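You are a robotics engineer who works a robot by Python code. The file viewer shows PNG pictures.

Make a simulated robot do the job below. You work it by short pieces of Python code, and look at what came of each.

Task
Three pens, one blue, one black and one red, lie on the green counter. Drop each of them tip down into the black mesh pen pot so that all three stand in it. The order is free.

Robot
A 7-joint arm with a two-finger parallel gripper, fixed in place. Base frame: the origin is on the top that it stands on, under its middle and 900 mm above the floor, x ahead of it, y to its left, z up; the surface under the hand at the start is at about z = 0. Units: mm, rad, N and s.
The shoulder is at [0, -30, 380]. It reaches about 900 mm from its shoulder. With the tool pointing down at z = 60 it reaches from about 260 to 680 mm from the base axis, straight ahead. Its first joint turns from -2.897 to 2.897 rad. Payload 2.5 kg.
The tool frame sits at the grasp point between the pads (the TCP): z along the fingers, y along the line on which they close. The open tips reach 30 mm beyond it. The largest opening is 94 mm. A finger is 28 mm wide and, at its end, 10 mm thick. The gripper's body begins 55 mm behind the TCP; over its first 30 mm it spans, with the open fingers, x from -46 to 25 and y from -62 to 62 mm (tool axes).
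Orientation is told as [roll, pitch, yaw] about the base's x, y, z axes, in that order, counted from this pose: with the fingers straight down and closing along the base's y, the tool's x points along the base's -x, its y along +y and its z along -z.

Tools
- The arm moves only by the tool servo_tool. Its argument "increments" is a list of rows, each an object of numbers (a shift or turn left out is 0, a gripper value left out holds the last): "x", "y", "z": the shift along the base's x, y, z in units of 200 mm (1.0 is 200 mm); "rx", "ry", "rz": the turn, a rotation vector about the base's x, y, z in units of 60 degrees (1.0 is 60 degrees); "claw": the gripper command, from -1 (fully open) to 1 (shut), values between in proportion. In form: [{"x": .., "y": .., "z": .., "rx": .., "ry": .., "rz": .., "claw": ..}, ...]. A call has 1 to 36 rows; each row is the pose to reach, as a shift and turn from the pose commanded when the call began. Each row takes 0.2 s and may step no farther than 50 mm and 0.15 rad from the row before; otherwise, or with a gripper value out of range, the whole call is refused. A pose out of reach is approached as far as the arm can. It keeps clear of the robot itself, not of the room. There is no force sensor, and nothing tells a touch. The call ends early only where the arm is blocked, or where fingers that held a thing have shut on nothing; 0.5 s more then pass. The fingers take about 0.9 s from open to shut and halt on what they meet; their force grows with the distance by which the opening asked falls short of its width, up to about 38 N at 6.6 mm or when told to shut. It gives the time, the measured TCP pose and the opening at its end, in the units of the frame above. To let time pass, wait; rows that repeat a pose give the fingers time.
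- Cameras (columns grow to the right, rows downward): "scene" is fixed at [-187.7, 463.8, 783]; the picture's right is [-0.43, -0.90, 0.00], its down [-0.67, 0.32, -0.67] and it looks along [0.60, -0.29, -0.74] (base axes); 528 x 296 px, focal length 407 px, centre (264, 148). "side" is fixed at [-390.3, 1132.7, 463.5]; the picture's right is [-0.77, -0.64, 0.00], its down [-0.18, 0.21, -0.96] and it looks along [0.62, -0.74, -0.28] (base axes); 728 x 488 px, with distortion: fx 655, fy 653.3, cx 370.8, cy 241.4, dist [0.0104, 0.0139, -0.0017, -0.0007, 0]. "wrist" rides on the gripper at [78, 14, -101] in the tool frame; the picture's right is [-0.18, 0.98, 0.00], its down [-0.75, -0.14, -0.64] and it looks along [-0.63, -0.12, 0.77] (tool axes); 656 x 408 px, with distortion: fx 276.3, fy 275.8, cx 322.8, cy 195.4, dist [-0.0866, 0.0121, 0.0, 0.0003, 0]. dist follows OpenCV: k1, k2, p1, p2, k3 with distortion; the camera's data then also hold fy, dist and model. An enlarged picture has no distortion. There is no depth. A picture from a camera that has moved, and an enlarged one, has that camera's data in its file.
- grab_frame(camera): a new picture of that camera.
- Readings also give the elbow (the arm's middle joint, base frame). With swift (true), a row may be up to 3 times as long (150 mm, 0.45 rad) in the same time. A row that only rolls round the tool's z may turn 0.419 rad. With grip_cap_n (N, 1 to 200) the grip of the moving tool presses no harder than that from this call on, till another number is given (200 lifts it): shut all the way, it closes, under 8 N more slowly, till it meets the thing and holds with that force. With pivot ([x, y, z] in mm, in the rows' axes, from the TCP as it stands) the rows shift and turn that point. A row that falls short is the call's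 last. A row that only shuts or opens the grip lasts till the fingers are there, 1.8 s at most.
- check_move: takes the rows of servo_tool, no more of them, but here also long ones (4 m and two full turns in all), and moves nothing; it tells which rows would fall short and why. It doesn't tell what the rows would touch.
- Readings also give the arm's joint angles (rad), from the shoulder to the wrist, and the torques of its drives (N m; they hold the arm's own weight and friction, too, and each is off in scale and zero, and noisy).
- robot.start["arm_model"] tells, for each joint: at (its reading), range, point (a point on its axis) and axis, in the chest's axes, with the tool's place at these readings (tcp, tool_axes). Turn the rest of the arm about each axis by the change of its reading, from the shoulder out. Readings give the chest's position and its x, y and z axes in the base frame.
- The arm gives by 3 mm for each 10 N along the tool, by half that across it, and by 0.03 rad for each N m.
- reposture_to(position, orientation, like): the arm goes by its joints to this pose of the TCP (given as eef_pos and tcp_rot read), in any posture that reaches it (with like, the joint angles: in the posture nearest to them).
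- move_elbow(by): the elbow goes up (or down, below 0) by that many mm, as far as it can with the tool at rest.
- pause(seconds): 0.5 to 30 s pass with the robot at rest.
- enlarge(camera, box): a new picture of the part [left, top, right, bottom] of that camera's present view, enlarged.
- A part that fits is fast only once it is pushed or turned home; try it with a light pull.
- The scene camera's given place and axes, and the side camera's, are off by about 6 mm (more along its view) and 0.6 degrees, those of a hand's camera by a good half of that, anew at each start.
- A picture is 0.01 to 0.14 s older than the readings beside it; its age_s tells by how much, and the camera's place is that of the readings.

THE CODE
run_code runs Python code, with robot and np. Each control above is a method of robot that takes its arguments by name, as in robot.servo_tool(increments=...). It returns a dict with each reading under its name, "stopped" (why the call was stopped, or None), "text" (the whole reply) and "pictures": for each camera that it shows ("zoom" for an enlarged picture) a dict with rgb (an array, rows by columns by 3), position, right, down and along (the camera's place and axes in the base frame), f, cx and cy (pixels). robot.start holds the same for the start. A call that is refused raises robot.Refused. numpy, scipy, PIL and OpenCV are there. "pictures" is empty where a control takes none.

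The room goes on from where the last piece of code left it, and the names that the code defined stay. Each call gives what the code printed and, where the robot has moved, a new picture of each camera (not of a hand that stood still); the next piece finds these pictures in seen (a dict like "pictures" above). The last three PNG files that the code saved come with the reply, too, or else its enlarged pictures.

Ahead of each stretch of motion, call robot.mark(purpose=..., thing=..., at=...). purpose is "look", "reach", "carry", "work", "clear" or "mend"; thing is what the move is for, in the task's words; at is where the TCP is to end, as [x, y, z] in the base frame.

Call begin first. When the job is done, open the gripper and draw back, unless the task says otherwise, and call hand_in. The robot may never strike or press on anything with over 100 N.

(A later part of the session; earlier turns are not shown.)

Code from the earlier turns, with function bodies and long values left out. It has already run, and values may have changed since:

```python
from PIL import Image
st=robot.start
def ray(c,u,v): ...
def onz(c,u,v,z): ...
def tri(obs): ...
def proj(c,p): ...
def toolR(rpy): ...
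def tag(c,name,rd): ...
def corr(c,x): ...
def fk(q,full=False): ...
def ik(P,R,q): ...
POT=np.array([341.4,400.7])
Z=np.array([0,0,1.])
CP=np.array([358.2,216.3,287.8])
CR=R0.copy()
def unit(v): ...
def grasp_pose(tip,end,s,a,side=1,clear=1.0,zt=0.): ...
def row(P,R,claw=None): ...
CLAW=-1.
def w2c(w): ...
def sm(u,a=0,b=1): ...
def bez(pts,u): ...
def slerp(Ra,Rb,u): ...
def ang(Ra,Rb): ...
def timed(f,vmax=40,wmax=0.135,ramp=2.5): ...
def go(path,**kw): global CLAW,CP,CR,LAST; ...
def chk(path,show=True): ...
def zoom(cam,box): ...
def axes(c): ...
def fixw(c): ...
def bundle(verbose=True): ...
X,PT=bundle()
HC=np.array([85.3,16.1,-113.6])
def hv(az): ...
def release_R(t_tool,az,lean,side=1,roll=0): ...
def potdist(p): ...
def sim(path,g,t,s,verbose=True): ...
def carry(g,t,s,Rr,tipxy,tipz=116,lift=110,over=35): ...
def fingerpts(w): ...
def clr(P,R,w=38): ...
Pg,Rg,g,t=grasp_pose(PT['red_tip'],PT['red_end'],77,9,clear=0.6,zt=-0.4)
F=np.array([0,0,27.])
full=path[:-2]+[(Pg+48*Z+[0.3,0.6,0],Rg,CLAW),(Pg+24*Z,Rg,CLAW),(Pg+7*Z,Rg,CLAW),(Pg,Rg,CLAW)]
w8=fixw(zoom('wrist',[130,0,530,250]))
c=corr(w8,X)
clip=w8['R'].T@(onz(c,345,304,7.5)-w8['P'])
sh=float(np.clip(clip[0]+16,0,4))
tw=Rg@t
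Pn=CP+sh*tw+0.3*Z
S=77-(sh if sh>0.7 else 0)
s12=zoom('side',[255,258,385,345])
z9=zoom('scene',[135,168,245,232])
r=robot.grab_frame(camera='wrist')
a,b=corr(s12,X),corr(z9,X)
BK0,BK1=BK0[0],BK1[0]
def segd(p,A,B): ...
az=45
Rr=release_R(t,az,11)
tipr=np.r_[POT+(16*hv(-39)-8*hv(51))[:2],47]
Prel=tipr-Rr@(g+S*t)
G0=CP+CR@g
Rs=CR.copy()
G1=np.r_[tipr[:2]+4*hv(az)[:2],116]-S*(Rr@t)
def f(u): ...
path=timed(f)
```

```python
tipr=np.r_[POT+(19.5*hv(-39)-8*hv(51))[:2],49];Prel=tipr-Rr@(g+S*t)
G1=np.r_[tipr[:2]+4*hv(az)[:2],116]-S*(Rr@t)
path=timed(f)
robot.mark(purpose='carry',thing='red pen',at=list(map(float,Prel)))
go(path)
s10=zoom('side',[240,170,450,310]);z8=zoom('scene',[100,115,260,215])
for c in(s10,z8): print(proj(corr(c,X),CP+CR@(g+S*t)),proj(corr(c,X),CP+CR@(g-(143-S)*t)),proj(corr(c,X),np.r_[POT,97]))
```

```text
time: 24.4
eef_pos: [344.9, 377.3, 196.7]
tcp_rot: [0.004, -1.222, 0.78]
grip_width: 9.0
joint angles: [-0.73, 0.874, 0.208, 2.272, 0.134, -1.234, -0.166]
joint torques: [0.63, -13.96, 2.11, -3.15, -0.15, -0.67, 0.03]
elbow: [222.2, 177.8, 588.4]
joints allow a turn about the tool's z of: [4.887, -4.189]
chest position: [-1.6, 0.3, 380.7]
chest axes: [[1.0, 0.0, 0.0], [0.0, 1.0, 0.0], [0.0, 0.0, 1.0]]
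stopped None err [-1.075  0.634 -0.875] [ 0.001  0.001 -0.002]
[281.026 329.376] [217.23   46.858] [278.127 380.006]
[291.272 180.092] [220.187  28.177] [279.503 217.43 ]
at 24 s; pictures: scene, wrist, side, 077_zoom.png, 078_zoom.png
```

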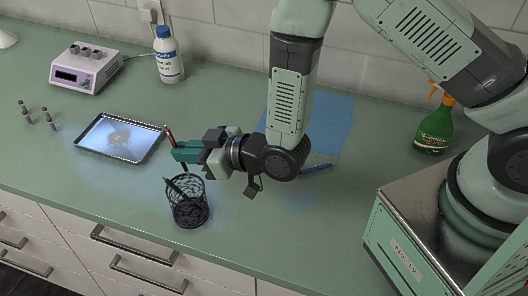

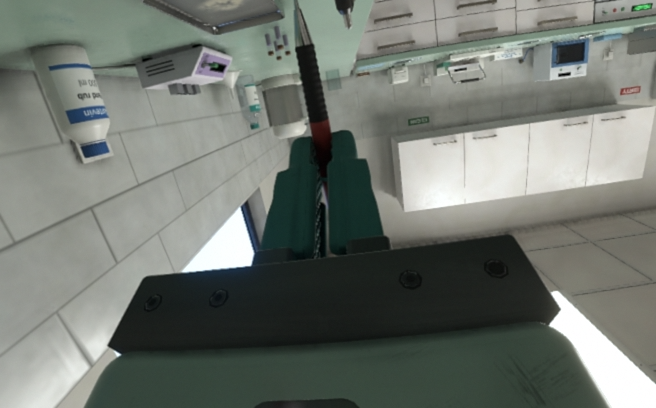

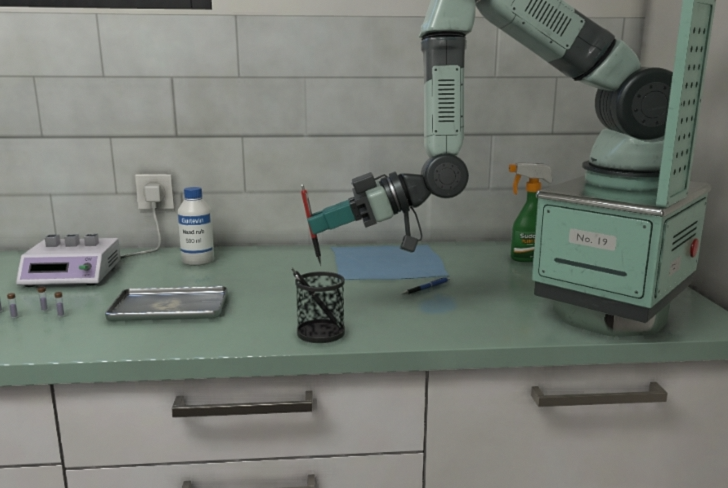

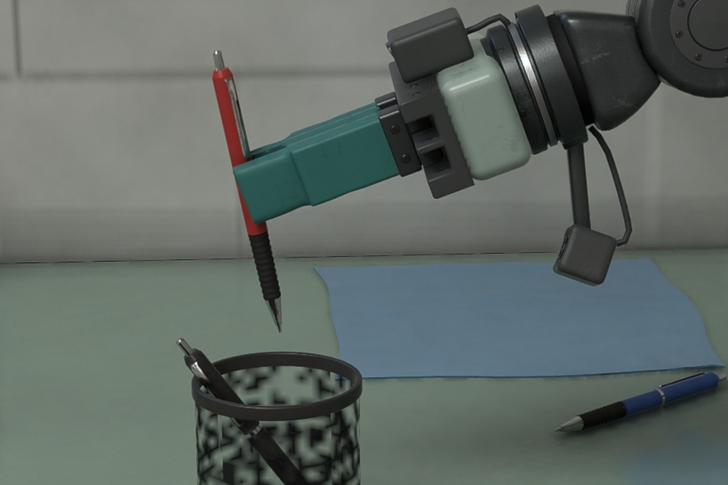

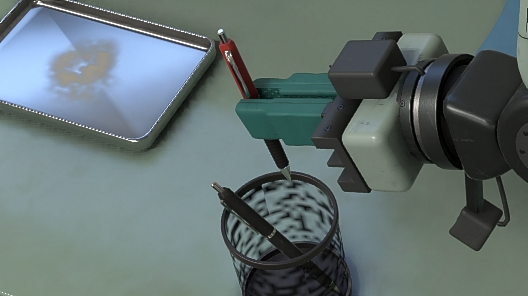

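```python
P0=CP.copy();Prel=Prel+[1,0,0.5]
go([(P0+(Prel-P0)*u,CR,1.) for u in(.2,.55,.87,1)])
robot.mark(purpose='clear',thing='red pen',at=list(map(float,Prel)))
go([(CP,CR,w2c(38))])
import time;time.sleep(0.3)
s10=zoom('side',[270,230,470,364]);z8=zoom('scene',[140,135,340,247])
```

```text
time: 25.5
eef_pos: [342.5, 373.7, 130.6]
tcp_rot: [0.009, -1.222, 0.781]
grip_width: 9.0
joint angles: [-0.738, 1.072, 0.183, 2.196, 0.096, -1.353, -0.155]
joint torques: [0.08, -14.42, 1.21, -2.08, -0.25, -0.85, 0.11]
elbow: [247.2, 202.5, 523.6]
joints allow a turn about the tool's z of: [4.712, -3.84]
chest position: [-1.6, 0.3, 380.7]
chest axes: [[1.0, 0.0, 0.0], [0.0, 1.0, 0.0], [0.0, 0.0, 1.0]]
stopped None err [-1.646 -0.138 -0.475] [0.002 0.002 0.004]
time: 26.3
eef_pos: [342.6, 373.8, 130.8]
tcp_rot: [0.009, -1.222, 0.781]
grip_width: 37.8
joint angles: [-0.738, 1.072, 0.183, 2.196, 0.096, -1.353, -0.155]
joint torques: [0.73, -14.33, 1.39, -1.9, -0.23, -0.75, 0.12]
elbow: [247.2, 202.5, 523.6]
joints allow a turn about the tool's z of: [4.712, -3.84]
chest position: [-1.6, 0.3, 380.7]
chest axes: [[1.0, 0.0, 0.0], [0.0, 1.0, 0.0], [0.0, 0.0, 1.0]]
stopped None err [-1.546 -0.038 -0.275] [0.002 0.002 0.004]
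at 27 s; pictures: scene, wrist, side, 082_zoom.png, 083_zoom.png
```

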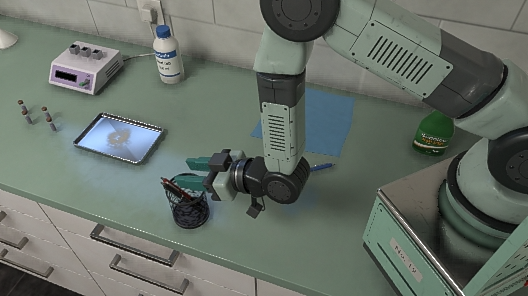

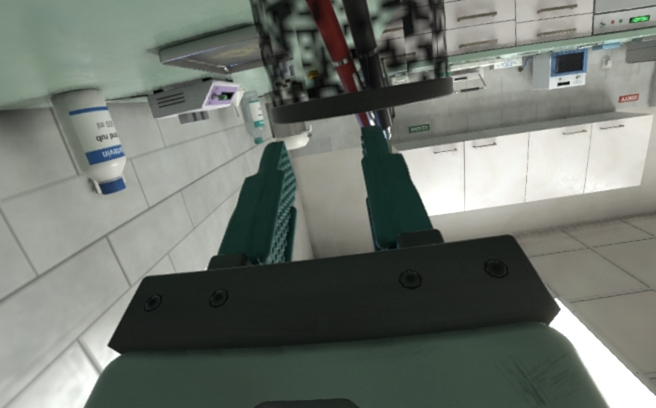

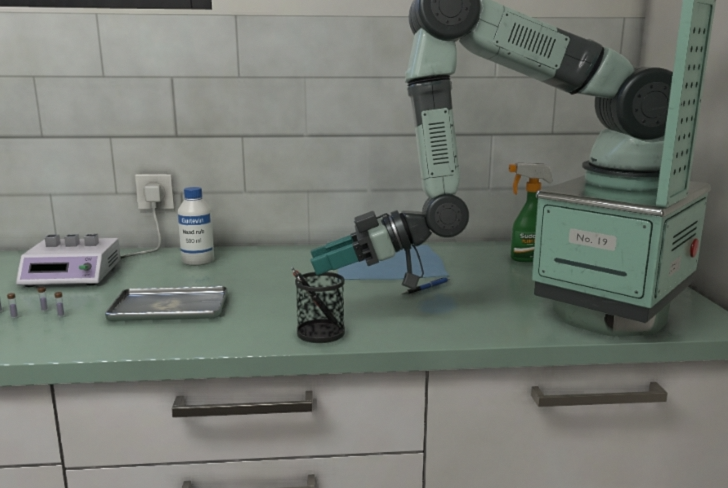

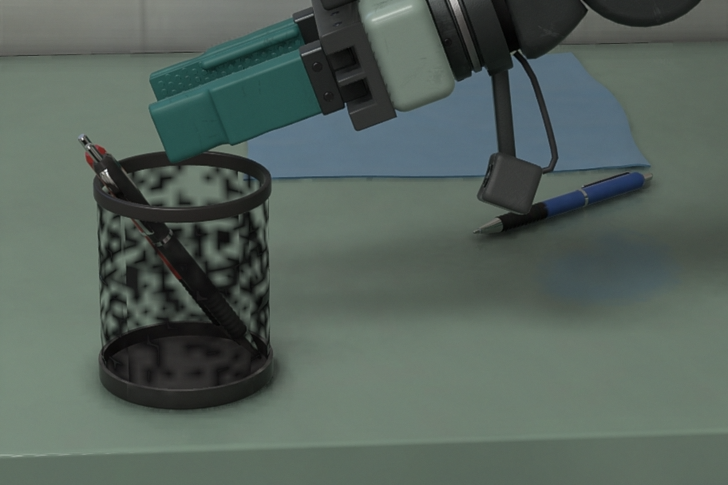

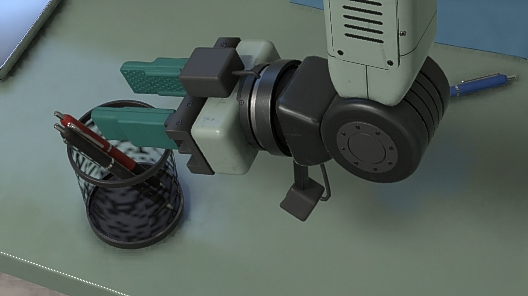

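```python
a,b=corr(s10,X),corr(z8,X)
print([proj(a,PT[k]) for k in('blue_tip','blue_end')])
def reachpath(Pg,Rg):
    G0=CP+CR@F;Rs=CR.copy();G1=Pg+Rg@F+40*Z
    def f(u):
        R=slerp(Rs,Rg,sm(u,-.05,.92)-sm(0,-.05,.92)*(1-u));G=bez([G0,G0-70*hv(75)+35*Z,G1+95*Z,G1],u);return G-R@F,R,CLAW
    return timed(f)
def carrypath(Pg,Rg,g,t,S,Rr,tipxy):
    G0=Pg+Rg@g;G1=np.r_[tipxy,116]-S*(Rr@t)
    def f(u):
        R=slerp(Rg,Rr,sm(u,.04,.97));G=bez([G0,G0+135*Z,np.r_[(.3*G0+.7*G1)[:2],G1[2]+35],G1],u);return G-R@g,R,1.
    return timed(f)
for side,aa,azs in((-1,10,(-15,-30,-45,-60)),(-1,20,(-15,-30,-45,-60)),(1,10,(-45,0,45)),(1,20,(-45,0,45))):
    Pg,Rg,g,t=grasp_pose(PT['blue_tip'],PT['blue_end'],72,aa,side=side,clear=0.6,zt=-0.4)
    p1=reachpath(Pg,Rg)
    for az in azs:
        Rr=release_R(t,az,10,side=side)
        p2=carrypath(Pg,Rg,g,t,72,Rr,POT+19*hv(141)[:2])
        mx,tot,q=sim(p1+[(Pg,Rg,0)]+p2,g,t,72,False)
        print(side,aa,az,len(p1),len(p2),round(mx,2),tot.sum().round(2),q)
```

```text
[array([473.347, 232.562]), array([652.524, 175.765])]
-1 10 -15 13 18 0.19 12.19 [-1.252  1.028  0.096  1.646 -1.454  1.33  -0.486]
-1 10 -30 13 17 0.21 13.02 [-1.158  1.134  0.241  1.397 -1.327  1.577 -0.561]
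-1 10 -45 13 17 0.24 13.95 [-1.12   1.256  0.306  1.11  -1.219  1.793 -0.612]
-1 10 -60 13 16 0.29 15.01 [-1.118  1.409  0.314  0.744 -1.127  2.007 -0.681]
-1 20 -15 12 18 0.22 10.89 [-1.288  0.955  0.006  1.672 -1.311  1.117 -0.58 ]
-1 20 -30 12 17 0.22 11.9 [-1.092  1.07   0.305  1.442 -1.275  1.466 -0.59 ]
-1 20 -45 12 17 0.29 13.21 [-1.036  1.195  0.418  1.182 -1.2    1.705 -0.587]
-1 20 -60 12 16 0.39 14.05 [-1.031  1.326  0.457  0.876 -1.118  1.908 -0.589]
1 10 -45 23 17 0.34 15.05 [-1.067  1.275  0.416  1.11   1.837 -1.851 -0.593]
1 10 0 23 20 0.2 13.1 [-1.026  0.996  0.36   1.863  1.283 -1.411 -0.401]
1 10 45 23 24 0.2 13.18 [-0.735  0.9    0.322  2.253  0.238 -1.257 -0.263]
1 20 -45 23 17 0.49 17.22 [-1.753  1.466 -1.129  1.182  0.181  1.277  1.826]
1 20 0 23 20 0.17 12.87 [-1.113  0.896  0.212  1.874  1.435 -1.121 -0.464]
1 20 45 23 24 0.15 11.63 [-0.668  0.83   0.4    2.237  0.333 -1.007 -0.363]
at 27 s; pictures: none, as the robot has not moved
```

```python
S=73
Pg,Rg,g,t=grasp_pose(PT['blue_tip'],PT['blue_end'],70,15,side=-1,clear=0.6,zt=-0.4);S=70;print(Pg,g,t)
RD1=tri([(a,84,135),(b,56,113)])[0];BK1=tri([(a,80,137),(b,55,126)])[0];print(RD1,BK1)
p1=reachpath(Pg,Rg)
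full=p1[:-2]+[(Pg+48*Z+[0,1.2,0],Rg,CLAW),(Pg+24*Z,Rg,CLAW),(Pg+7*Z,Rg,CLAW),(Pg,Rg,CLAW)]
cl=[]
for P,R,c in full:
    cl.append(clr(P,R));print((P+R@F).round(0),'clr %.0f camz %.0f'%(cl[-1],(P+R@HC)[2]))
if min(cl)>9 and chk(full):
    robot.mark(purpose='reach',thing='blue pen',at=list(map(float,Pg)))
    go(full)
    s11=zoom('side',[365,240,485,320]);w8=fixw(zoom('wrist',[110,0,550,275]))
    c=corr(w8,X);print([proj(c,PT[k]) for k in('blue_tip','blue_ring','blue_end')])
```

```text
[336.803 101.289  32.749] [ 4.913 -0.    27.619] [-0.966  0.     0.259]
[367.285 438.99  123.33 ] [359.288 444.78  123.469]
[360. 382. 126.] clr 14 camz 97
[355. 357. 133.] clr 20 camz 114
[351. 324. 138.] clr 34 camz 136
[348. 293. 139.] clr 63 camz 156
[346. 264. 138.] clr 85 camz 173
[344. 235. 135.] clr 109 camz 187
[342. 207. 129.] clr 135 camz 199
[341. 178. 121.] clr 163 camz 207
[339. 148. 106.] clr 194 camz 208
[338. 118.  79.] clr 225 camz 192
[338. 109.  55.] clr 230 camz 168
[338. 108.  31.] clr 227 camz 144
[338. 108.  14.] clr 226 camz 127
[338. 108.   7.] clr 226 camz 120
14 rows: every row is in reach
time: 29.8
eef_pos: [337.1, 100.5, 33.7]
tcp_rot: [-0.002, -0.263, 1.42]
grip_width: 37.8
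joint angles: [-0.297, 0.97, -0.068, 2.243, -1.044, -0.344, -0.127]
joint torques: [0.24, -13.63, -0.3, -1.07, -0.18, -0.09, 0.12]
elbow: [307.8, 63.1, 555.3]
joints allow a turn about the tool's z of: [6.109, -3.84]
chest position: [-1.6, 0.3, 380.7]
chest axes: [[1.0, 0.0, 0.0], [0.0, 1.0, 0.0], [0.0, 0.0, 1.0]]
stopped None err [ 0.297 -0.789  0.951] [ 0.001 -0.002  0.   ]
[array([342.331, 323.653]), array([313.307, 203.869]), array([264.378,   7.117])]
at 30 s; pictures: scene, wrist, side, 087_zoom.png, 088_zoom.png
```

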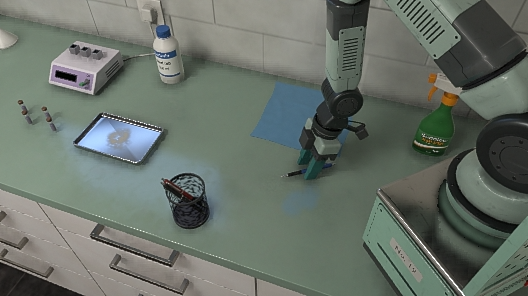

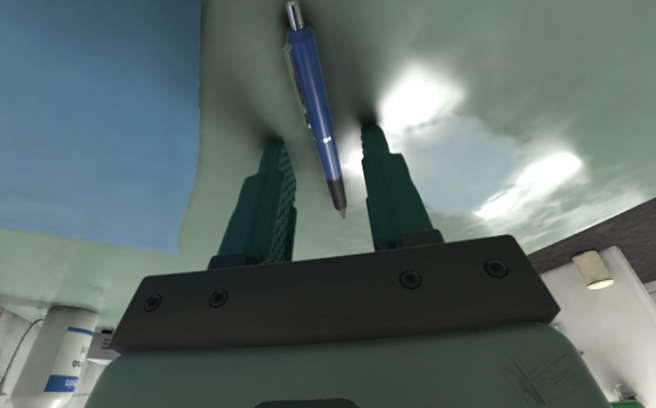

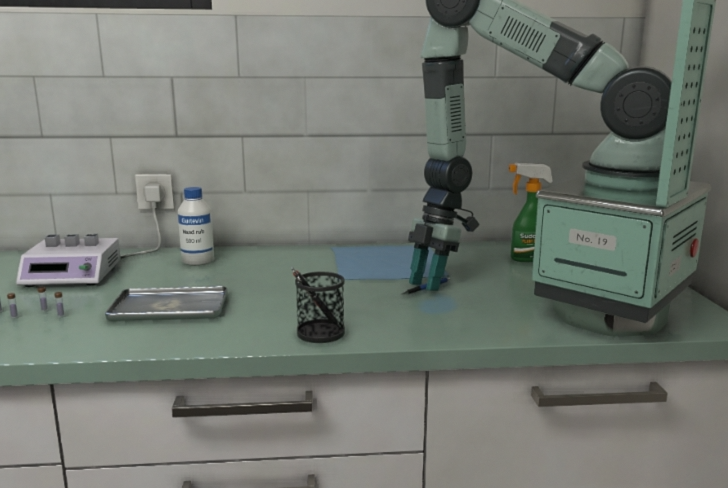

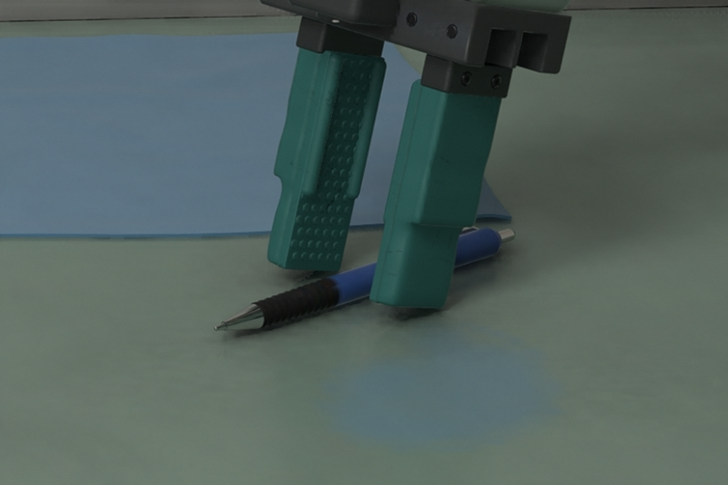

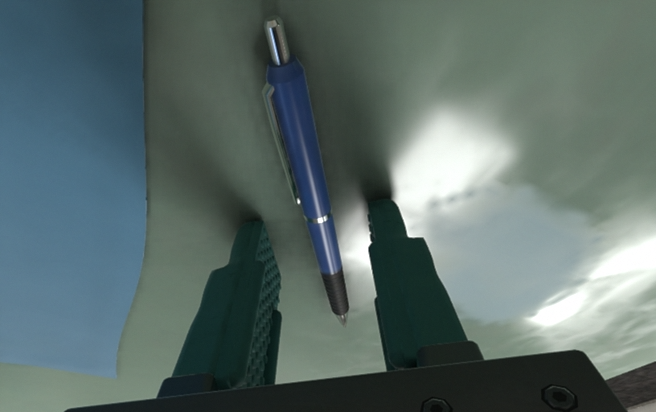

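```python
cc=corr(s11,X)
for p in((13.6,29.5,30),(-13.6,29.5,30),(-13.6,-19.5,30),(13.6,-19.5,30)): 
    pw=s11['P']+s11['R']@np.array(p);print(p,proj(cc,pw),pw)
print([proj(cc,PT[k]) for k in('blue_tip','blue_end')])
go([(CP-0.3*Z,CR,1.)])
s11=zoom('side',[365,240,485,320]);s12=zoom('side',[255,258,385,345]);z9=zoom('scene',[135,168,245,232])
```

```text
(13.6, 29.5, 30) [446.179 306.39 ] [307.195  99.665   1.139]
(-13.6, 29.5, 30) [391.646 304.359] [311.141 125.632   8.21 ]
(-13.6, -19.5, 30) [286.805 265.581] [359.581 118.246   8.305]
(13.6, -19.5, 30) [341.343 268.089] [355.635  92.279   1.234]
[array([214.849, 328.796]), array([514.937, 233.671])]
time: 31.7
eef_pos: [336.7, 100.5, 33.6]
tcp_rot: [0.0, -0.261, 1.42]
grip_width: 9.1
joint angles: [-0.295, 0.969, -0.066, 2.243, -1.045, -0.342, -0.124]
joint torques: [0.07, -13.28, -0.71, -1.06, 0.01, -0.25, -0.01]
elbow: [310.2, 59.2, 557.9]
joints allow a turn about the tool's z of: [6.109, -3.84]
chest position: [-1.6, 0.3, 380.7]
chest axes: [[1.0, 0.0, 0.0], [0.0, 1.0, 0.0], [0.0, 0.0, 1.0]]
stopped None err [-0.103 -0.789  1.151] [-0.001  0.     0.001]
at 32 s; pictures: scene, wrist, side, 091_zoom.png, 092_zoom.png, 093_zoom.png
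```

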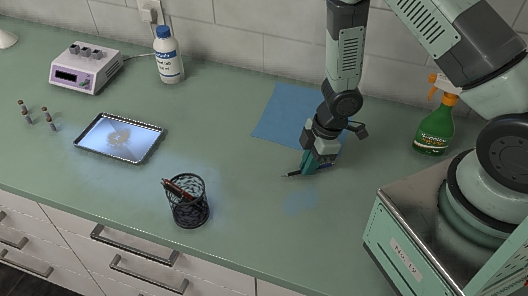

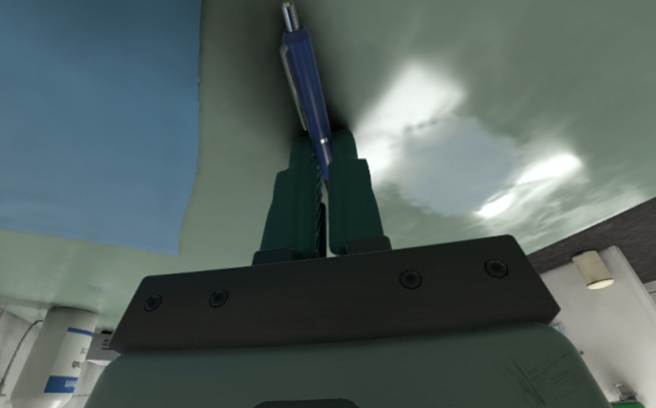

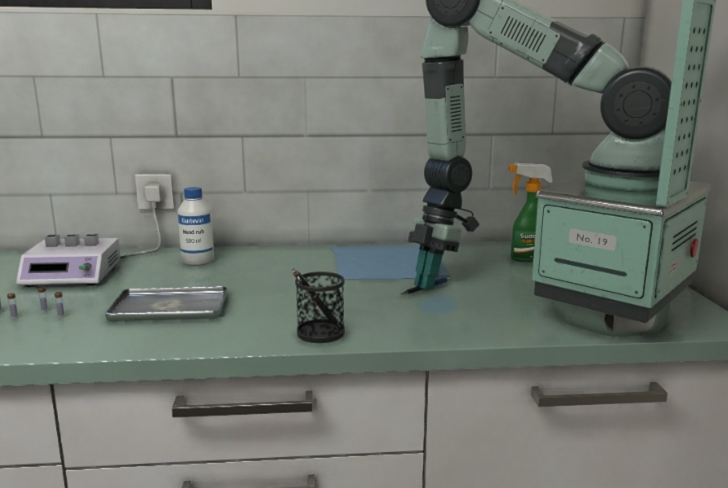

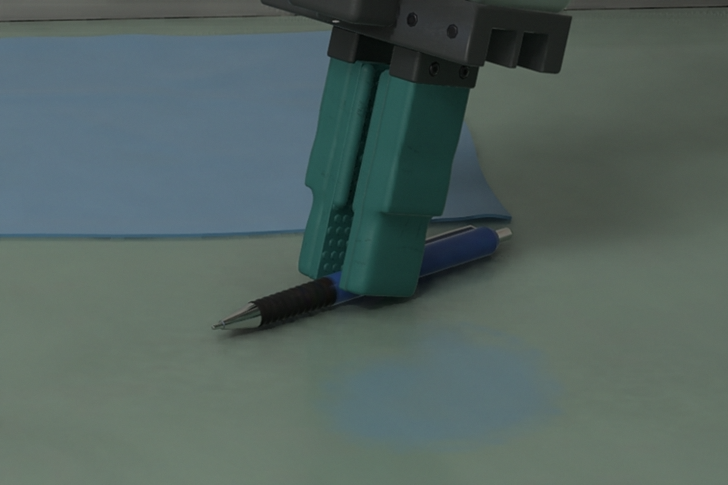

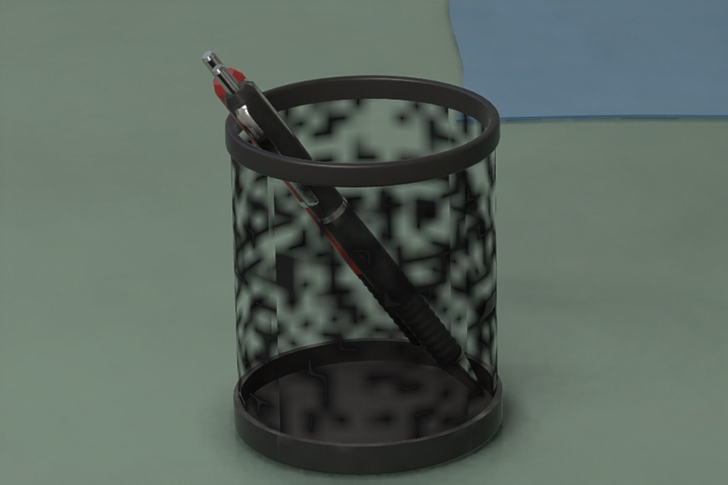

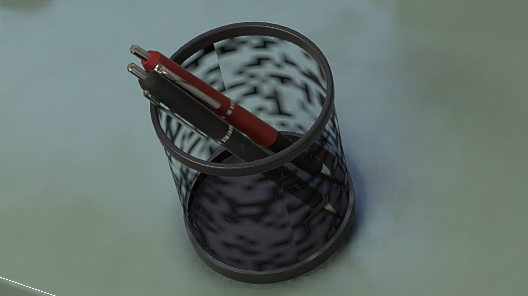

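```python
a,b=corr(s12,X),corr(z9,X)
BK0=tri([(a,484,392),(b,337,214)]);BK1=tri([(a,214,66),(b,129,65)]);RD1=tri([(a,205,53),(b,131,47)]);RD0=onz(b,334,177,5);print(BK0,BK1,RD1,RD0)
BK0,BK1,RD1=BK0[0],BK1[0],RD1[0];print(np.linalg.norm(BK1-BK0),np.linalg.norm(RD1-RD0))
g=g+[0.3,0,1.0]
def dpens(p): return min(segd(p,BK0,BK1),segd(p,RD0,RD1))
def fdense(w): return np.array([[x,sy*y,z] for x in(-14,-7,0,7,14) for sy in(-1,1) for y in np.linspace(4.5,w/2+12,5) for z in(30,22,15,7,0)]+[[x,sy*(w/2+17),z] for x in(-14,0,14) for sy in(-1,1) for z in(0,-15,-30)])
res=[]
for az in(-20,-10):
 for lean,roll in((6,0),(3,6),(6,6),(0,8)):
  Rr=release_R(t,az,lean,side=-1,roll=roll)
  for al in(-14,-9,-4):
   for lat in(21,24):
    tipr=np.r_[POT+(lat*hv(154)+al*hv(64))[:2],57];Pr=tipr-Rr@(g+S*t)
    pp=[Pr+Rr@(g+s*t) for s in np.linspace(0,S,15)]
    print(az,lean,roll,al,lat,'pen-pen %.0f wall %.0f finger-pen %.0f finger-pot %.0f'%(min(map(dpens,pp))-10.4,37-5.2-max(np.linalg.norm(p[:2]-POT) for p in pp),min(dpens(Pr+Rr@p) for p in fdense(28))-5.2,clr(Pr,Rr,28)),-(Rr@t))
```

```text
(array([322.179, 371.906,   5.687]), [1.2, 1.2]) (array([360.223, 443.163, 120.846]), [0.4, 0.4]) (array([368.09 , 439.598, 122.381]), [0.2, 0.2]) [344.864 366.399   5.   ]
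140.66414984518624 140.27117848046962
-20 6 0 -14 21 pen-pen 11 wall 7 finger-pen 23 finger-pot 10 [ 0.098 -0.036  0.995]
-20 6 0 -14 24 pen-pen 14 wall 4 finger-pen 26 finger-pot 10 [ 0.098 -0.036  0.995]
-20 6 0 -9 21 pen-pen 9 wall 9 finger-pen 21 finger-pot 10 [ 0.098 -0.036  0.995]
-20 6 0 -9 24 pen-pen 12 wall 6 finger-pen 23 finger-pot 10 [ 0.098 -0.036  0.995]
-20 6 0 -4 21 pen-pen 8 wall 10 finger-pen 18 finger-pot 10 [ 0.098 -0.036  0.995]
-20 6 0 -4 24 pen-pen 11 wall 7 finger-pen 21 finger-pot 10 [ 0.098 -0.036  0.995]
-20 3 6 -14 21 pen-pen 11 wall 7 finger-pen 22 finger-pot 7 [0.085 0.08  0.993]
-20 3 6 -14 24 pen-pen 14 wall 4 finger-pen 25 finger-pot 7 [0.085 0.08  0.993]
-20 3 6 -9 21 pen-pen 9 wall 9 finger-pen 20 finger-pot 7 [0.085 0.08  0.993]
-20 3 6 -9 24 pen-pen 12 wall 6 finger-pen 23 finger-pot 7 [0.085 0.08  0.993]
-20 3 6 -4 21 pen-pen 8 wall 10 finger-pen 18 finger-pot 7 [0.085 0.08  0.993]
-20 3 6 -4 24 pen-pen 11 wall 7 finger-pen 20 finger-pot 7 [0.085 0.08  0.993]
-20 6 6 -14 21 pen-pen 11 wall 7 finger-pen 20 finger-pot 7 [0.134 0.062 0.989]
-20 6 6 -14 24 pen-pen 14 wall 4 finger-pen 22 finger-pot 7 [0.134 0.062 0.989]
-20 6 6 -9 21 pen-pen 9 wall 9 finger-pen 17 finger-pot 7 [0.134 0.062 0.989]
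-20 6 6 -9 24 pen-pen 12 wall 6 finger-pen 20 finger-pot 7 [0.134 0.062 0.989]
-20 6 6 -4 21 pen-pen 8 wall 10 finger-pen 15 finger-pot 7 [0.134 0.062 0.989]
-20 6 6 -4 24 pen-pen 11 wall 7 finger-pen 17 finger-pot 7 [0.134 0.062 0.989]
-20 0 8 -14 21 pen-pen 11 wall 7 finger-pen 24 finger-pot 6 [0.048 0.131 0.99 ]
-20 0 8 -14 24 pen-pen 14 wall 4 finger-pen 26 finger-pot 6 [0.048 0.131 0.99 ]
-20 0 8 -9 21 pen-pen 9 wall 9 finger-pen 22 finger-pot 6 [0.048 0.131 0.99 ]
-20 0 8 -9 24 pen-pen 12 wall 6 finger-pen 25 finger-pot 6 [0.048 0.131 0.99 ]
-20 0 8 -4 21 pen-pen 8 wall 9 finger-pen 20 finger-pot 6 [0.048 0.131 0.99 ]
-20 0 8 -4 24 pen-pen 11 wall 6 finger-pen 23 finger-pot 6 [0.048 0.131 0.99 ]
-10 6 0 -14 21 pen-pen 11 wall 7 finger-pen 27 finger-pot 10 [ 0.103 -0.018  0.995]
-10 6 0 -14 24 pen-pen 14 wall 4 finger-pen 29 finger-pot 10 [ 0.103 -0.018  0.995]
-10 6 0 -9 21 pen-pen 9 wall 9 finger-pen 25 finger-pot 10 [ 0.103 -0.018  0.995]
-10 6 0 -9 24 pen-pen 12 wall 6 finger-pen 27 finger-pot 10 [ 0.103 -0.018  0.995]
-10 6 0 -4 21 pen-pen 8 wall 10 finger-pen 22 finger-pot 10 [ 0.103 -0.018  0.995]
-10 6 0 -4 24 pen-pen 11 wall 7 finger-pen 25 finger-pot 10 [ 0.103 -0.018  0.995]
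-10 3 6 -14 21 pen-pen 11 wall 7 finger-pen 27 finger-pot 7 [0.07  0.094 0.993]
-10 3 6 -14 24 pen-pen 14 wall 4 finger-pen 30 finger-pot 7 [0.07  0.094 0.993]
-10 3 6 -9 21 pen-pen 9 wall 9 finger-pen 25 finger-pot 7 [0.07  0.094 0.993]
-10 3 6 -9 24 pen-pen 12 wall 6 finger-pen 28 finger-pot 7 [0.07  0.094 0.993]
-10 3 6 -4 21 pen-pen 8 wall 10 finger-pen 23 finger-pot 7 [0.07  0.094 0.993]
-10 3 6 -4 24 pen-pen 11 wall 7 finger-pen 25 finger-pot 7 [0.07  0.094 0.993]
-10 6 6 -14 21 pen-pen 11 wall 7 finger-pen 25 finger-pot 7 [0.121 0.084 0.989]
-10 6 6 -14 24 pen-pen 14 wall 4 finger-pen 27 finger-pot 7 [0.121 0.084 0.989]
-10 6 6 -9 21 pen-pen 9 wall 9 finger-pen 22 finger-pot 7 [0.121 0.084 0.989]
-10 6 6 -9 24 pen-pen 12 wall 6 finger-pen 24 finger-pot 7 [0.121 0.084 0.989]
-10 6 6 -4 21 pen-pen 8 wall 10 finger-pen 20 finger-pot 7 [0.121 0.084 0.989]
-10 6 6 -4 24 pen-pen 11 wall 7 finger-pen 22 finger-pot 7 [0.121 0.084 0.989]
-10 0 8 -14 21 pen-pen 11 wall 7 finger-pen 29 finger-pot 6 [0.024 0.137 0.99 ]
-10 0 8 -14 24 pen-pen 14 wall 4 finger-pen 32 finger-pot 6 [0.024 0.137 0.99 ]
-10 0 8 -9 21 pen-pen 9 wall 8 finger-pen 28 finger-pot 6 [0.024 0.137 0.99 ]
-10 0 8 -9 24 pen-pen 12 wall 5 finger-pen 30 finger-pot 6 [0.024 0.137 0.99 ]
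-10 0 8 -4 21 pen-pen 8 wall 8 finger-pen 26 finger-pot 6 [0.024 0.137 0.99 ]
-10 0 8 -4 24 pen-pen 11 wall 5 finger-pen 28 finger-pot 7 [0.024 0.137 0.99 ]
at 32 s; pictures: none, as the robot has not moved
```

```python
az=-20;Rr=release_R(t,az,2,side=-1,roll=7)
tipr=np.r_[POT+(21*hv(154)-7*hv(64))[:2],59];Prel=tipr-Rr@(g+S*t)
path=carrypath(CP.copy(),CR.copy(),g,t,S,Rr,tipr[:2]+3*hv(50)[:2])
mx,tot,q=sim(path,g,t,S);print(mx,tot)
d=[min(min(potdist(P+R@(g+s*t)),dpens(P+R@(g+s*t))-5) for s in(0,S/2,S)) for P,R,_ in path];print(np.round(d),[round((P+R@(g-73*t))[2]) for P,R,_ in path])
if chk(path+[(Prel,Rr,1.)]) and min(d)>14 and mx<.3:
    robot.mark(purpose='carry',thing='blue pen',at=list(map(float,Prel)))
    go(path)
    s10=zoom('side',[240,170,450,310]);z8=zoom('scene',[100,125,260,225]);w10=fixw(zoom('wrist',[110,0,550,275]))
    for c in(s10,z8,w10): print(proj(corr(c,X),CP+CR@(g+S*t)),proj(corr(c,X),CP+CR@(g-(143-S)*t)),proj(corr(c,X),np.r_[POT,97]))
```

```text
[-0.278  0.936 -0.044  2.254 -1.075 -0.315 -0.098] 0.0 tip [348. 173.  14.] d tip 186 cam 369 camz 131
[-0.251  0.854  0.012  2.283 -1.137 -0.238 -0.036] 0.0 tip [347. 179.  39.] d tip 181 cam 366 camz 158
[-0.294  0.747  0.077  2.305 -1.161 -0.084  0.006] 0.0 tip [342. 194.  67.] d tip 166 cam 353 camz 199
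[-0.37   0.685  0.115  2.301 -1.147  0.059  0.007] 0.0 tip [336. 208.  81.] d tip 151 cam 339 camz 228
[-0.455  0.649  0.137  2.284 -1.134  0.193  0.001] 0.0 tip [332. 222.  91.] d tip 138 cam 325 camz 250
[-0.539  0.633  0.154  2.256 -1.128  0.325 -0.009] 0.0 tip [327. 234.  97.] d tip 126 cam 312 camz 269
[-0.619  0.631  0.168  2.222 -1.127  0.454 -0.024] 0.0 tip [323. 245. 102.] d tip 115 cam 300 camz 285
[-0.697  0.642  0.178  2.182 -1.129  0.58  -0.046] 0.0 tip [320. 256. 106.] d tip 105 cam 289 camz 298
[-0.771  0.663  0.185  2.137 -1.137  0.7   -0.074] 0.0 tip [318. 267. 109.] d tip 96 cam 279 camz 309
[-0.842  0.692  0.187  2.09  -1.148  0.816 -0.108] 0.0 tip [316. 277. 112.] d tip 87 cam 270 camz 317
[-0.91   0.728  0.186  2.04  -1.164  0.924 -0.148] 0.0 tip [315. 287. 114.] d tip 78 cam 262 camz 324
[-0.974  0.768  0.181  1.989 -1.185  1.026 -0.194] 0.0 tip [314. 297. 116.] d tip 69 cam 256 camz 328
[-1.035  0.811  0.172  1.936 -1.21   1.121 -0.246] 0.0 tip [314. 308. 118.] d tip 59 cam 250 camz 330
[-1.092  0.858  0.161  1.881 -1.24   1.208 -0.305] 0.0 tip [315. 319. 120.] d tip 50 cam 245 camz 330
[-1.146  0.909  0.147  1.821 -1.274  1.288 -0.372] 0.0 tip [317. 332. 122.] d tip 40 cam 240 camz 328
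[-1.198  0.965  0.131  1.752 -1.312  1.361 -0.45 ] 0.0 tip [319. 349. 124.] d tip 30 cam 235 camz 323
[-1.249  1.038  0.114  1.647 -1.351  1.431 -0.552] 0.0 tip [321. 374. 123.] d tip 25 cam 230 camz 315
[-1.272  1.093  0.111  1.545 -1.358  1.463 -0.619] 0.0 tip [322. 397. 119.] d tip 21 cam 227 camz 308
[-1.277  1.114  0.112  1.501 -1.354  1.472 -0.639] 0.0 tip [321. 406. 116.] d tip 18 cam 225 camz 305
0.1544096773944899 [1.069 0.82  0.332 0.866 0.385 1.814 0.778]
[186. 181. 166. 151. 138. 126. 115. 105.  96.  87.  78.  69.  59.  50.
  40.  30.  25.  21.  18.] [14, 41, 80, 108, 131, 151, 169, 186, 201, 215, 227, 238, 247, 255, 261, 265, 265, 261, 258]
20 rows: every row is in reach
time: 35.9
eef_pos: [299.9, 424.1, 188.7]
tcp_rot: [0.414, 1.25, -3.098]
grip_width: 9.1
joint angles: [-1.281, 1.115, 0.105, 1.496, -1.347, 1.47, -0.648]
joint torques: [0.2, -18.01, -0.51, -4.83, -0.72, 0.62, 0.13]
elbow: [95.5, 303.2, 510.0]
joints allow a turn about the tool's z of: [4.014, -2.269]
chest position: [-1.6, 0.3, 380.7]
chest axes: [[1.0, 0.0, 0.0], [0.0, 1.0, 0.0], [0.0, 0.0, 1.0]]
stopped None err [ 0.313  0.743 -0.092] [-0.005  0.    -0.002]
[299.839 354.024] [255.23   60.418] [278.127 380.006]
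[277.07  195.281] [212.522  49.4  ] [279.503 187.83 ]
[342.119 324.169] [267.055   7.961] [335.732 309.968]
at 36 s; pictures: scene, wrist, side, 097_zoom.png, 098_zoom.png, 099_zoom.png
```

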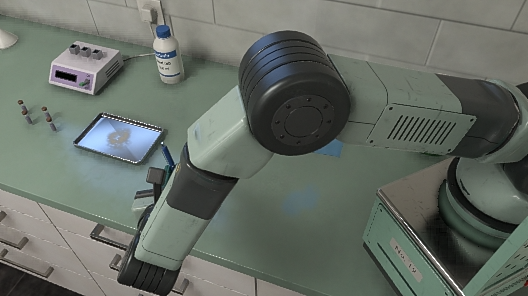

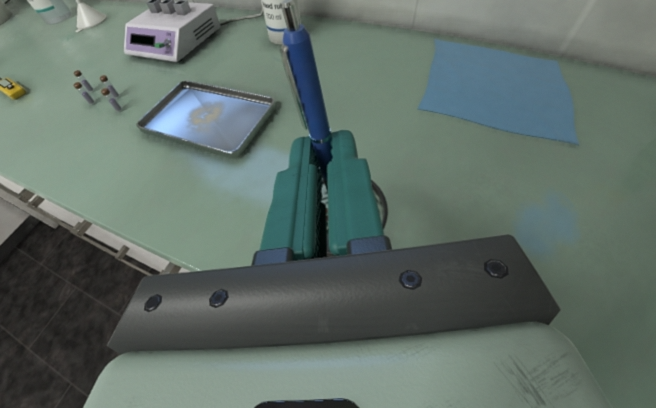

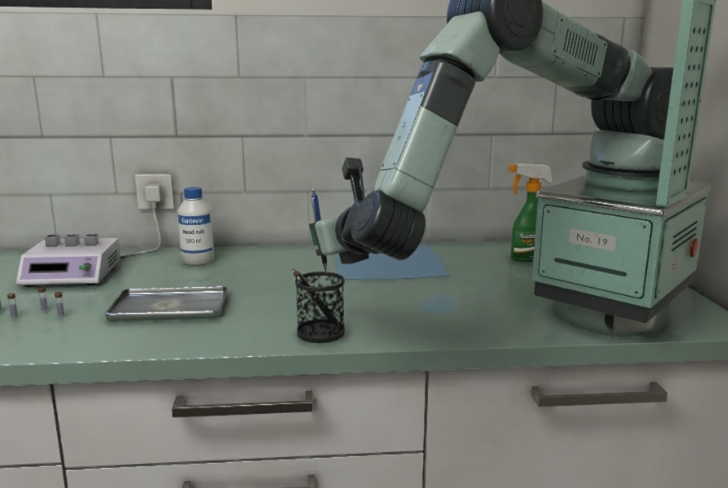

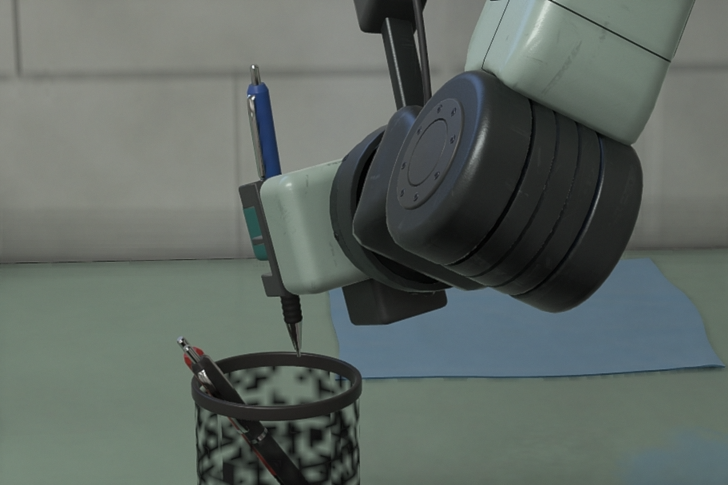

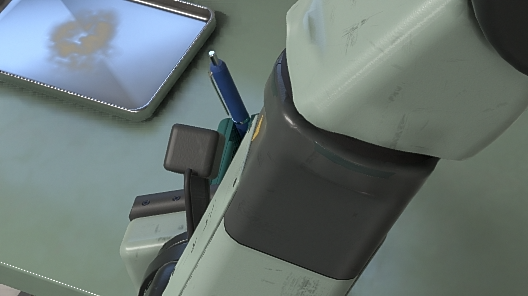

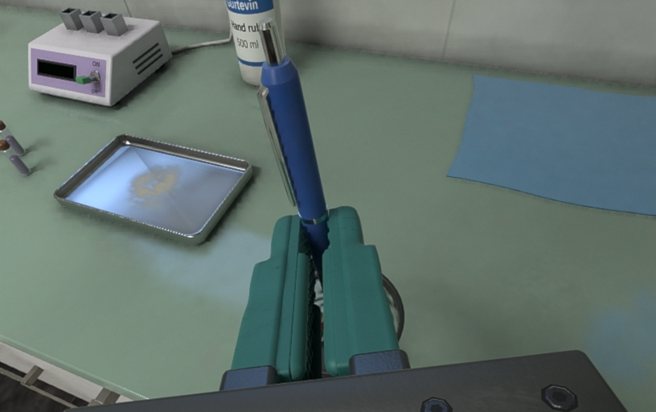

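```python
P0=CP.copy()
go([(P0+(Prel-P0)*u,CR,1.) for u in(.2,.55,.87,1)])
robot.mark(purpose='clear',thing='blue pen',at=list(map(float,Prel)))
go([(CP,CR,w2c(32))])
time.sleep(0.3)
s10=zoom('side',[250,240,420,354]);w10=fixw(zoom('wrist',[110,0,550,275]))
```

```text
time: 37.1
eef_pos: [296.9, 420.1, 130.8]
tcp_rot: [0.408, 1.253, -3.103]
grip_width: 9.1
joint angles: [-1.293, 1.244, 0.091, 1.431, -1.356, 1.447, -0.585]
joint torques: [0.04, -16.78, -0.95, -4.93, -0.59, 0.66, 0.15]
elbow: [94.1, 314.7, 459.4]
joints allow a turn about the tool's z of: [3.665, -2.443]
chest position: [-1.6, 0.3, 380.7]
chest axes: [[1.0, 0.0, 0.0], [0.0, 1.0, 0.0], [0.0, 0.0, 1.0]]
stopped None err [-0.759 -0.959 -0.992] [-0.003 -0.003 -0.002]
time: 37.9
eef_pos: [296.7, 419.9, 130.5]
tcp_rot: [0.409, 1.25, -3.101]
grip_width: 32.1
joint angles: [-1.293, 1.244, 0.093, 1.433, -1.356, 1.447, -0.585]
joint torques: [0.21, -17.49, -0.81, -4.63, -0.62, 0.7, 0.02]
elbow: [94.3, 316.6, 462.8]
joints allow a turn about the tool's z of: [3.665, -2.443]
chest position: [-1.6, 0.3, 380.7]
chest axes: [[1.0, 0.0, 0.0], [0.0, 1.0, 0.0], [0.0, 0.0, 1.0]]
stopped None err [-0.959 -1.159 -1.292] [-0.004  0.    -0.   ]
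at 38 s; pictures: scene, wrist, side, 103_zoom.png, 104_zoom.png
```

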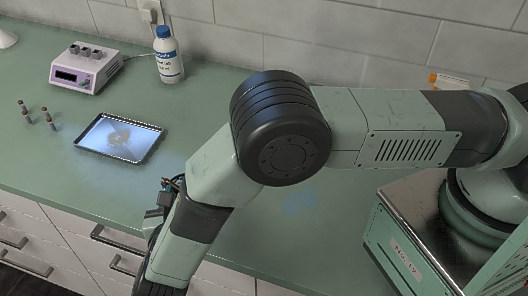

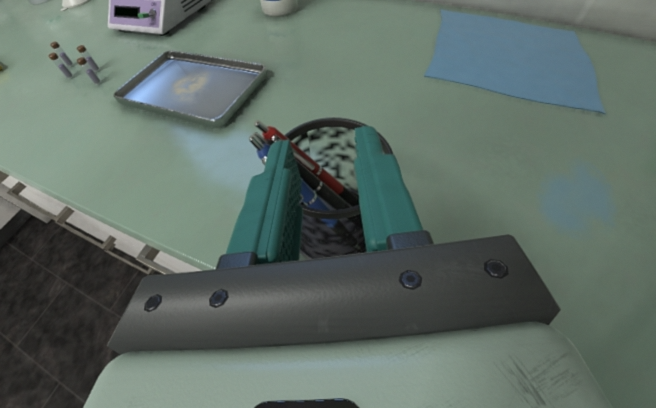

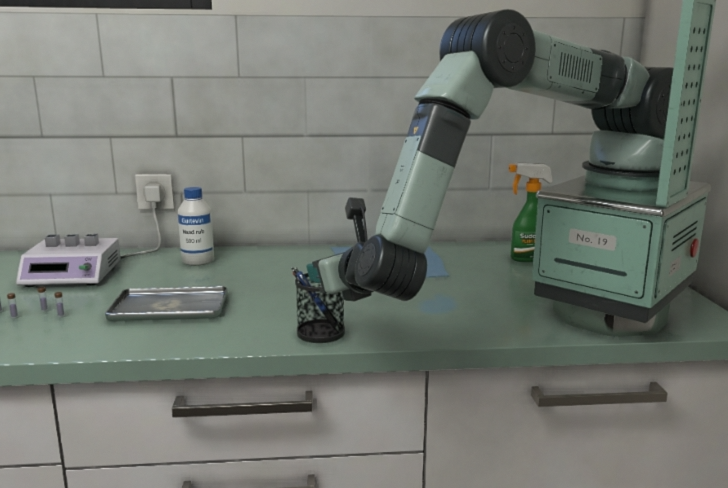

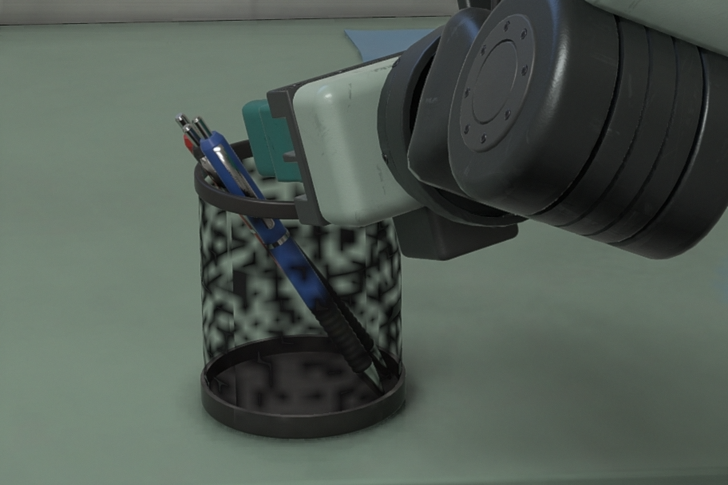

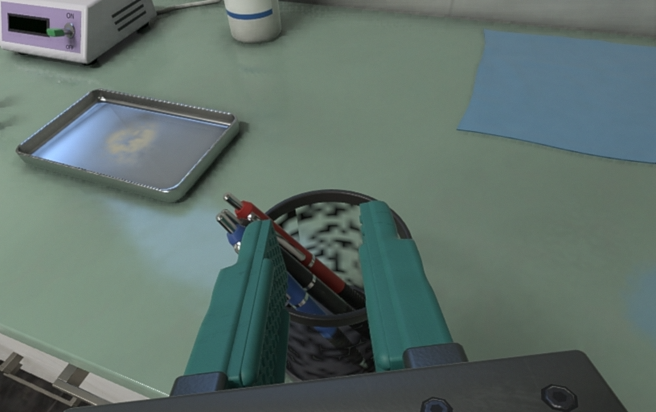

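```python
P0=CP.copy();P1=P0-45*hv(az)+[0,-15,115]
path=[(P0+(P1-P0)*u,CR,c) for u,c in((.12,CLAW),(.36,CLAW),(.64,-1.),(.87,-1.),(1,-1.))]
if chk(path):
    robot.mark(purpose='clear',thing='pen pot',at=list(map(float,P1)))
    go(path)
    time.sleep(1)
    s12=zoom('side',[255,258,385,345]);w11=fixw(zoom('wrist',[240,130,420,260]))
    fr=robot.grab_frame(camera='side')['pictures']['side']['rgb']
    d=np.clip(np.abs(fr.astype(int)-st['pictures']['side']['rgb'].astype(int))*3,0,255).astype(np.uint8)
    Image.fromarray(s12['rgb']).save('a.png');Image.fromarray(w11['rgb']).save('b.png');Image.fromarray(d).save('c.png')
```

```text
5 rows: every row is in reach
time: 39.3
eef_pos: [254.3, 422.6, 246.6]
tcp_rot: [0.403, 1.245, -3.109]
grip_width: 94.0
joint angles: [-1.328, 0.974, 0.152, 1.593, -1.288, 1.546, -0.665]
joint torques: [-0.32, -15.81, -0.36, -5.87, -0.63, 0.8, 0.03]
elbow: [71.9, 285.4, 557.0]
joints allow a turn about the tool's z of: [3.84, -2.269]
chest position: [-1.6, 0.3, 380.7]
chest axes: [[1.0, 0.0, 0.0], [0.0, 1.0, 0.0], [0.0, 0.0, 1.0]]
stopped None err [-1.073  1.15  -0.192] [-0.002  0.006 -0.003]
at 39 s; pictures: scene, wrist, side, a.png, b.png, c.png
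```

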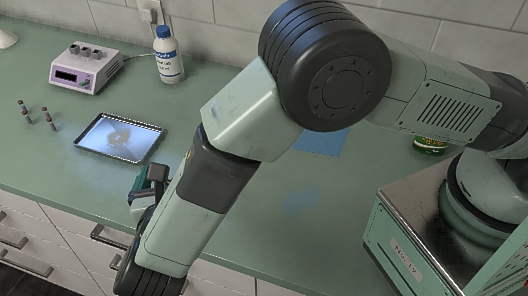

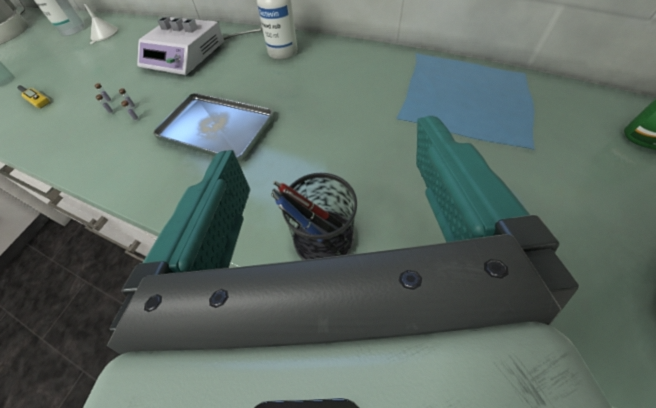

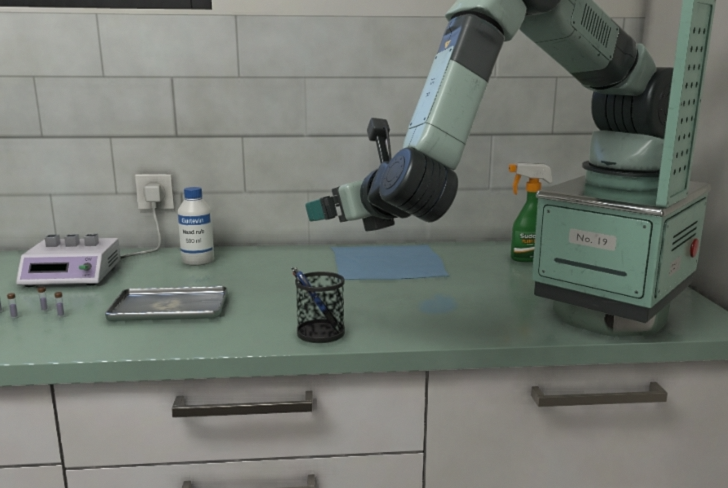

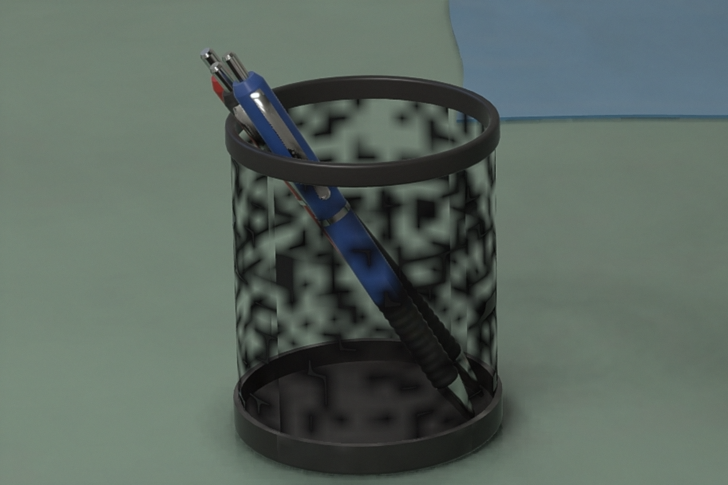

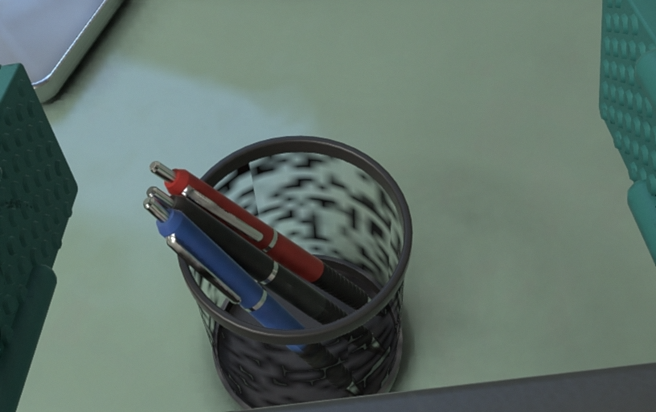

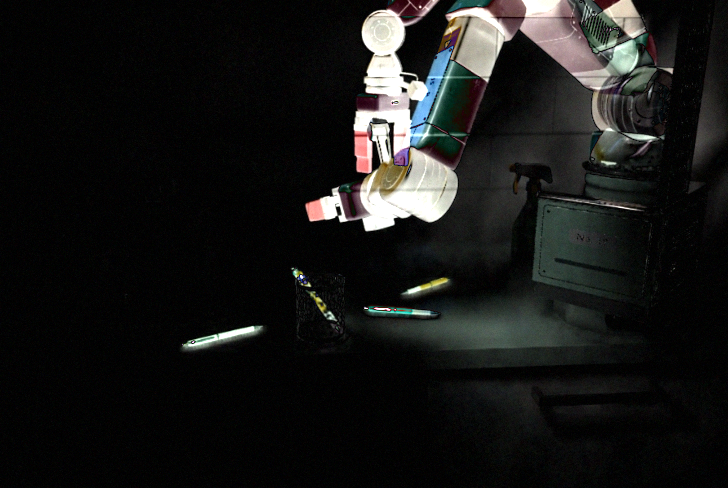

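Request:
hand_in()

```text
Handed in.
```

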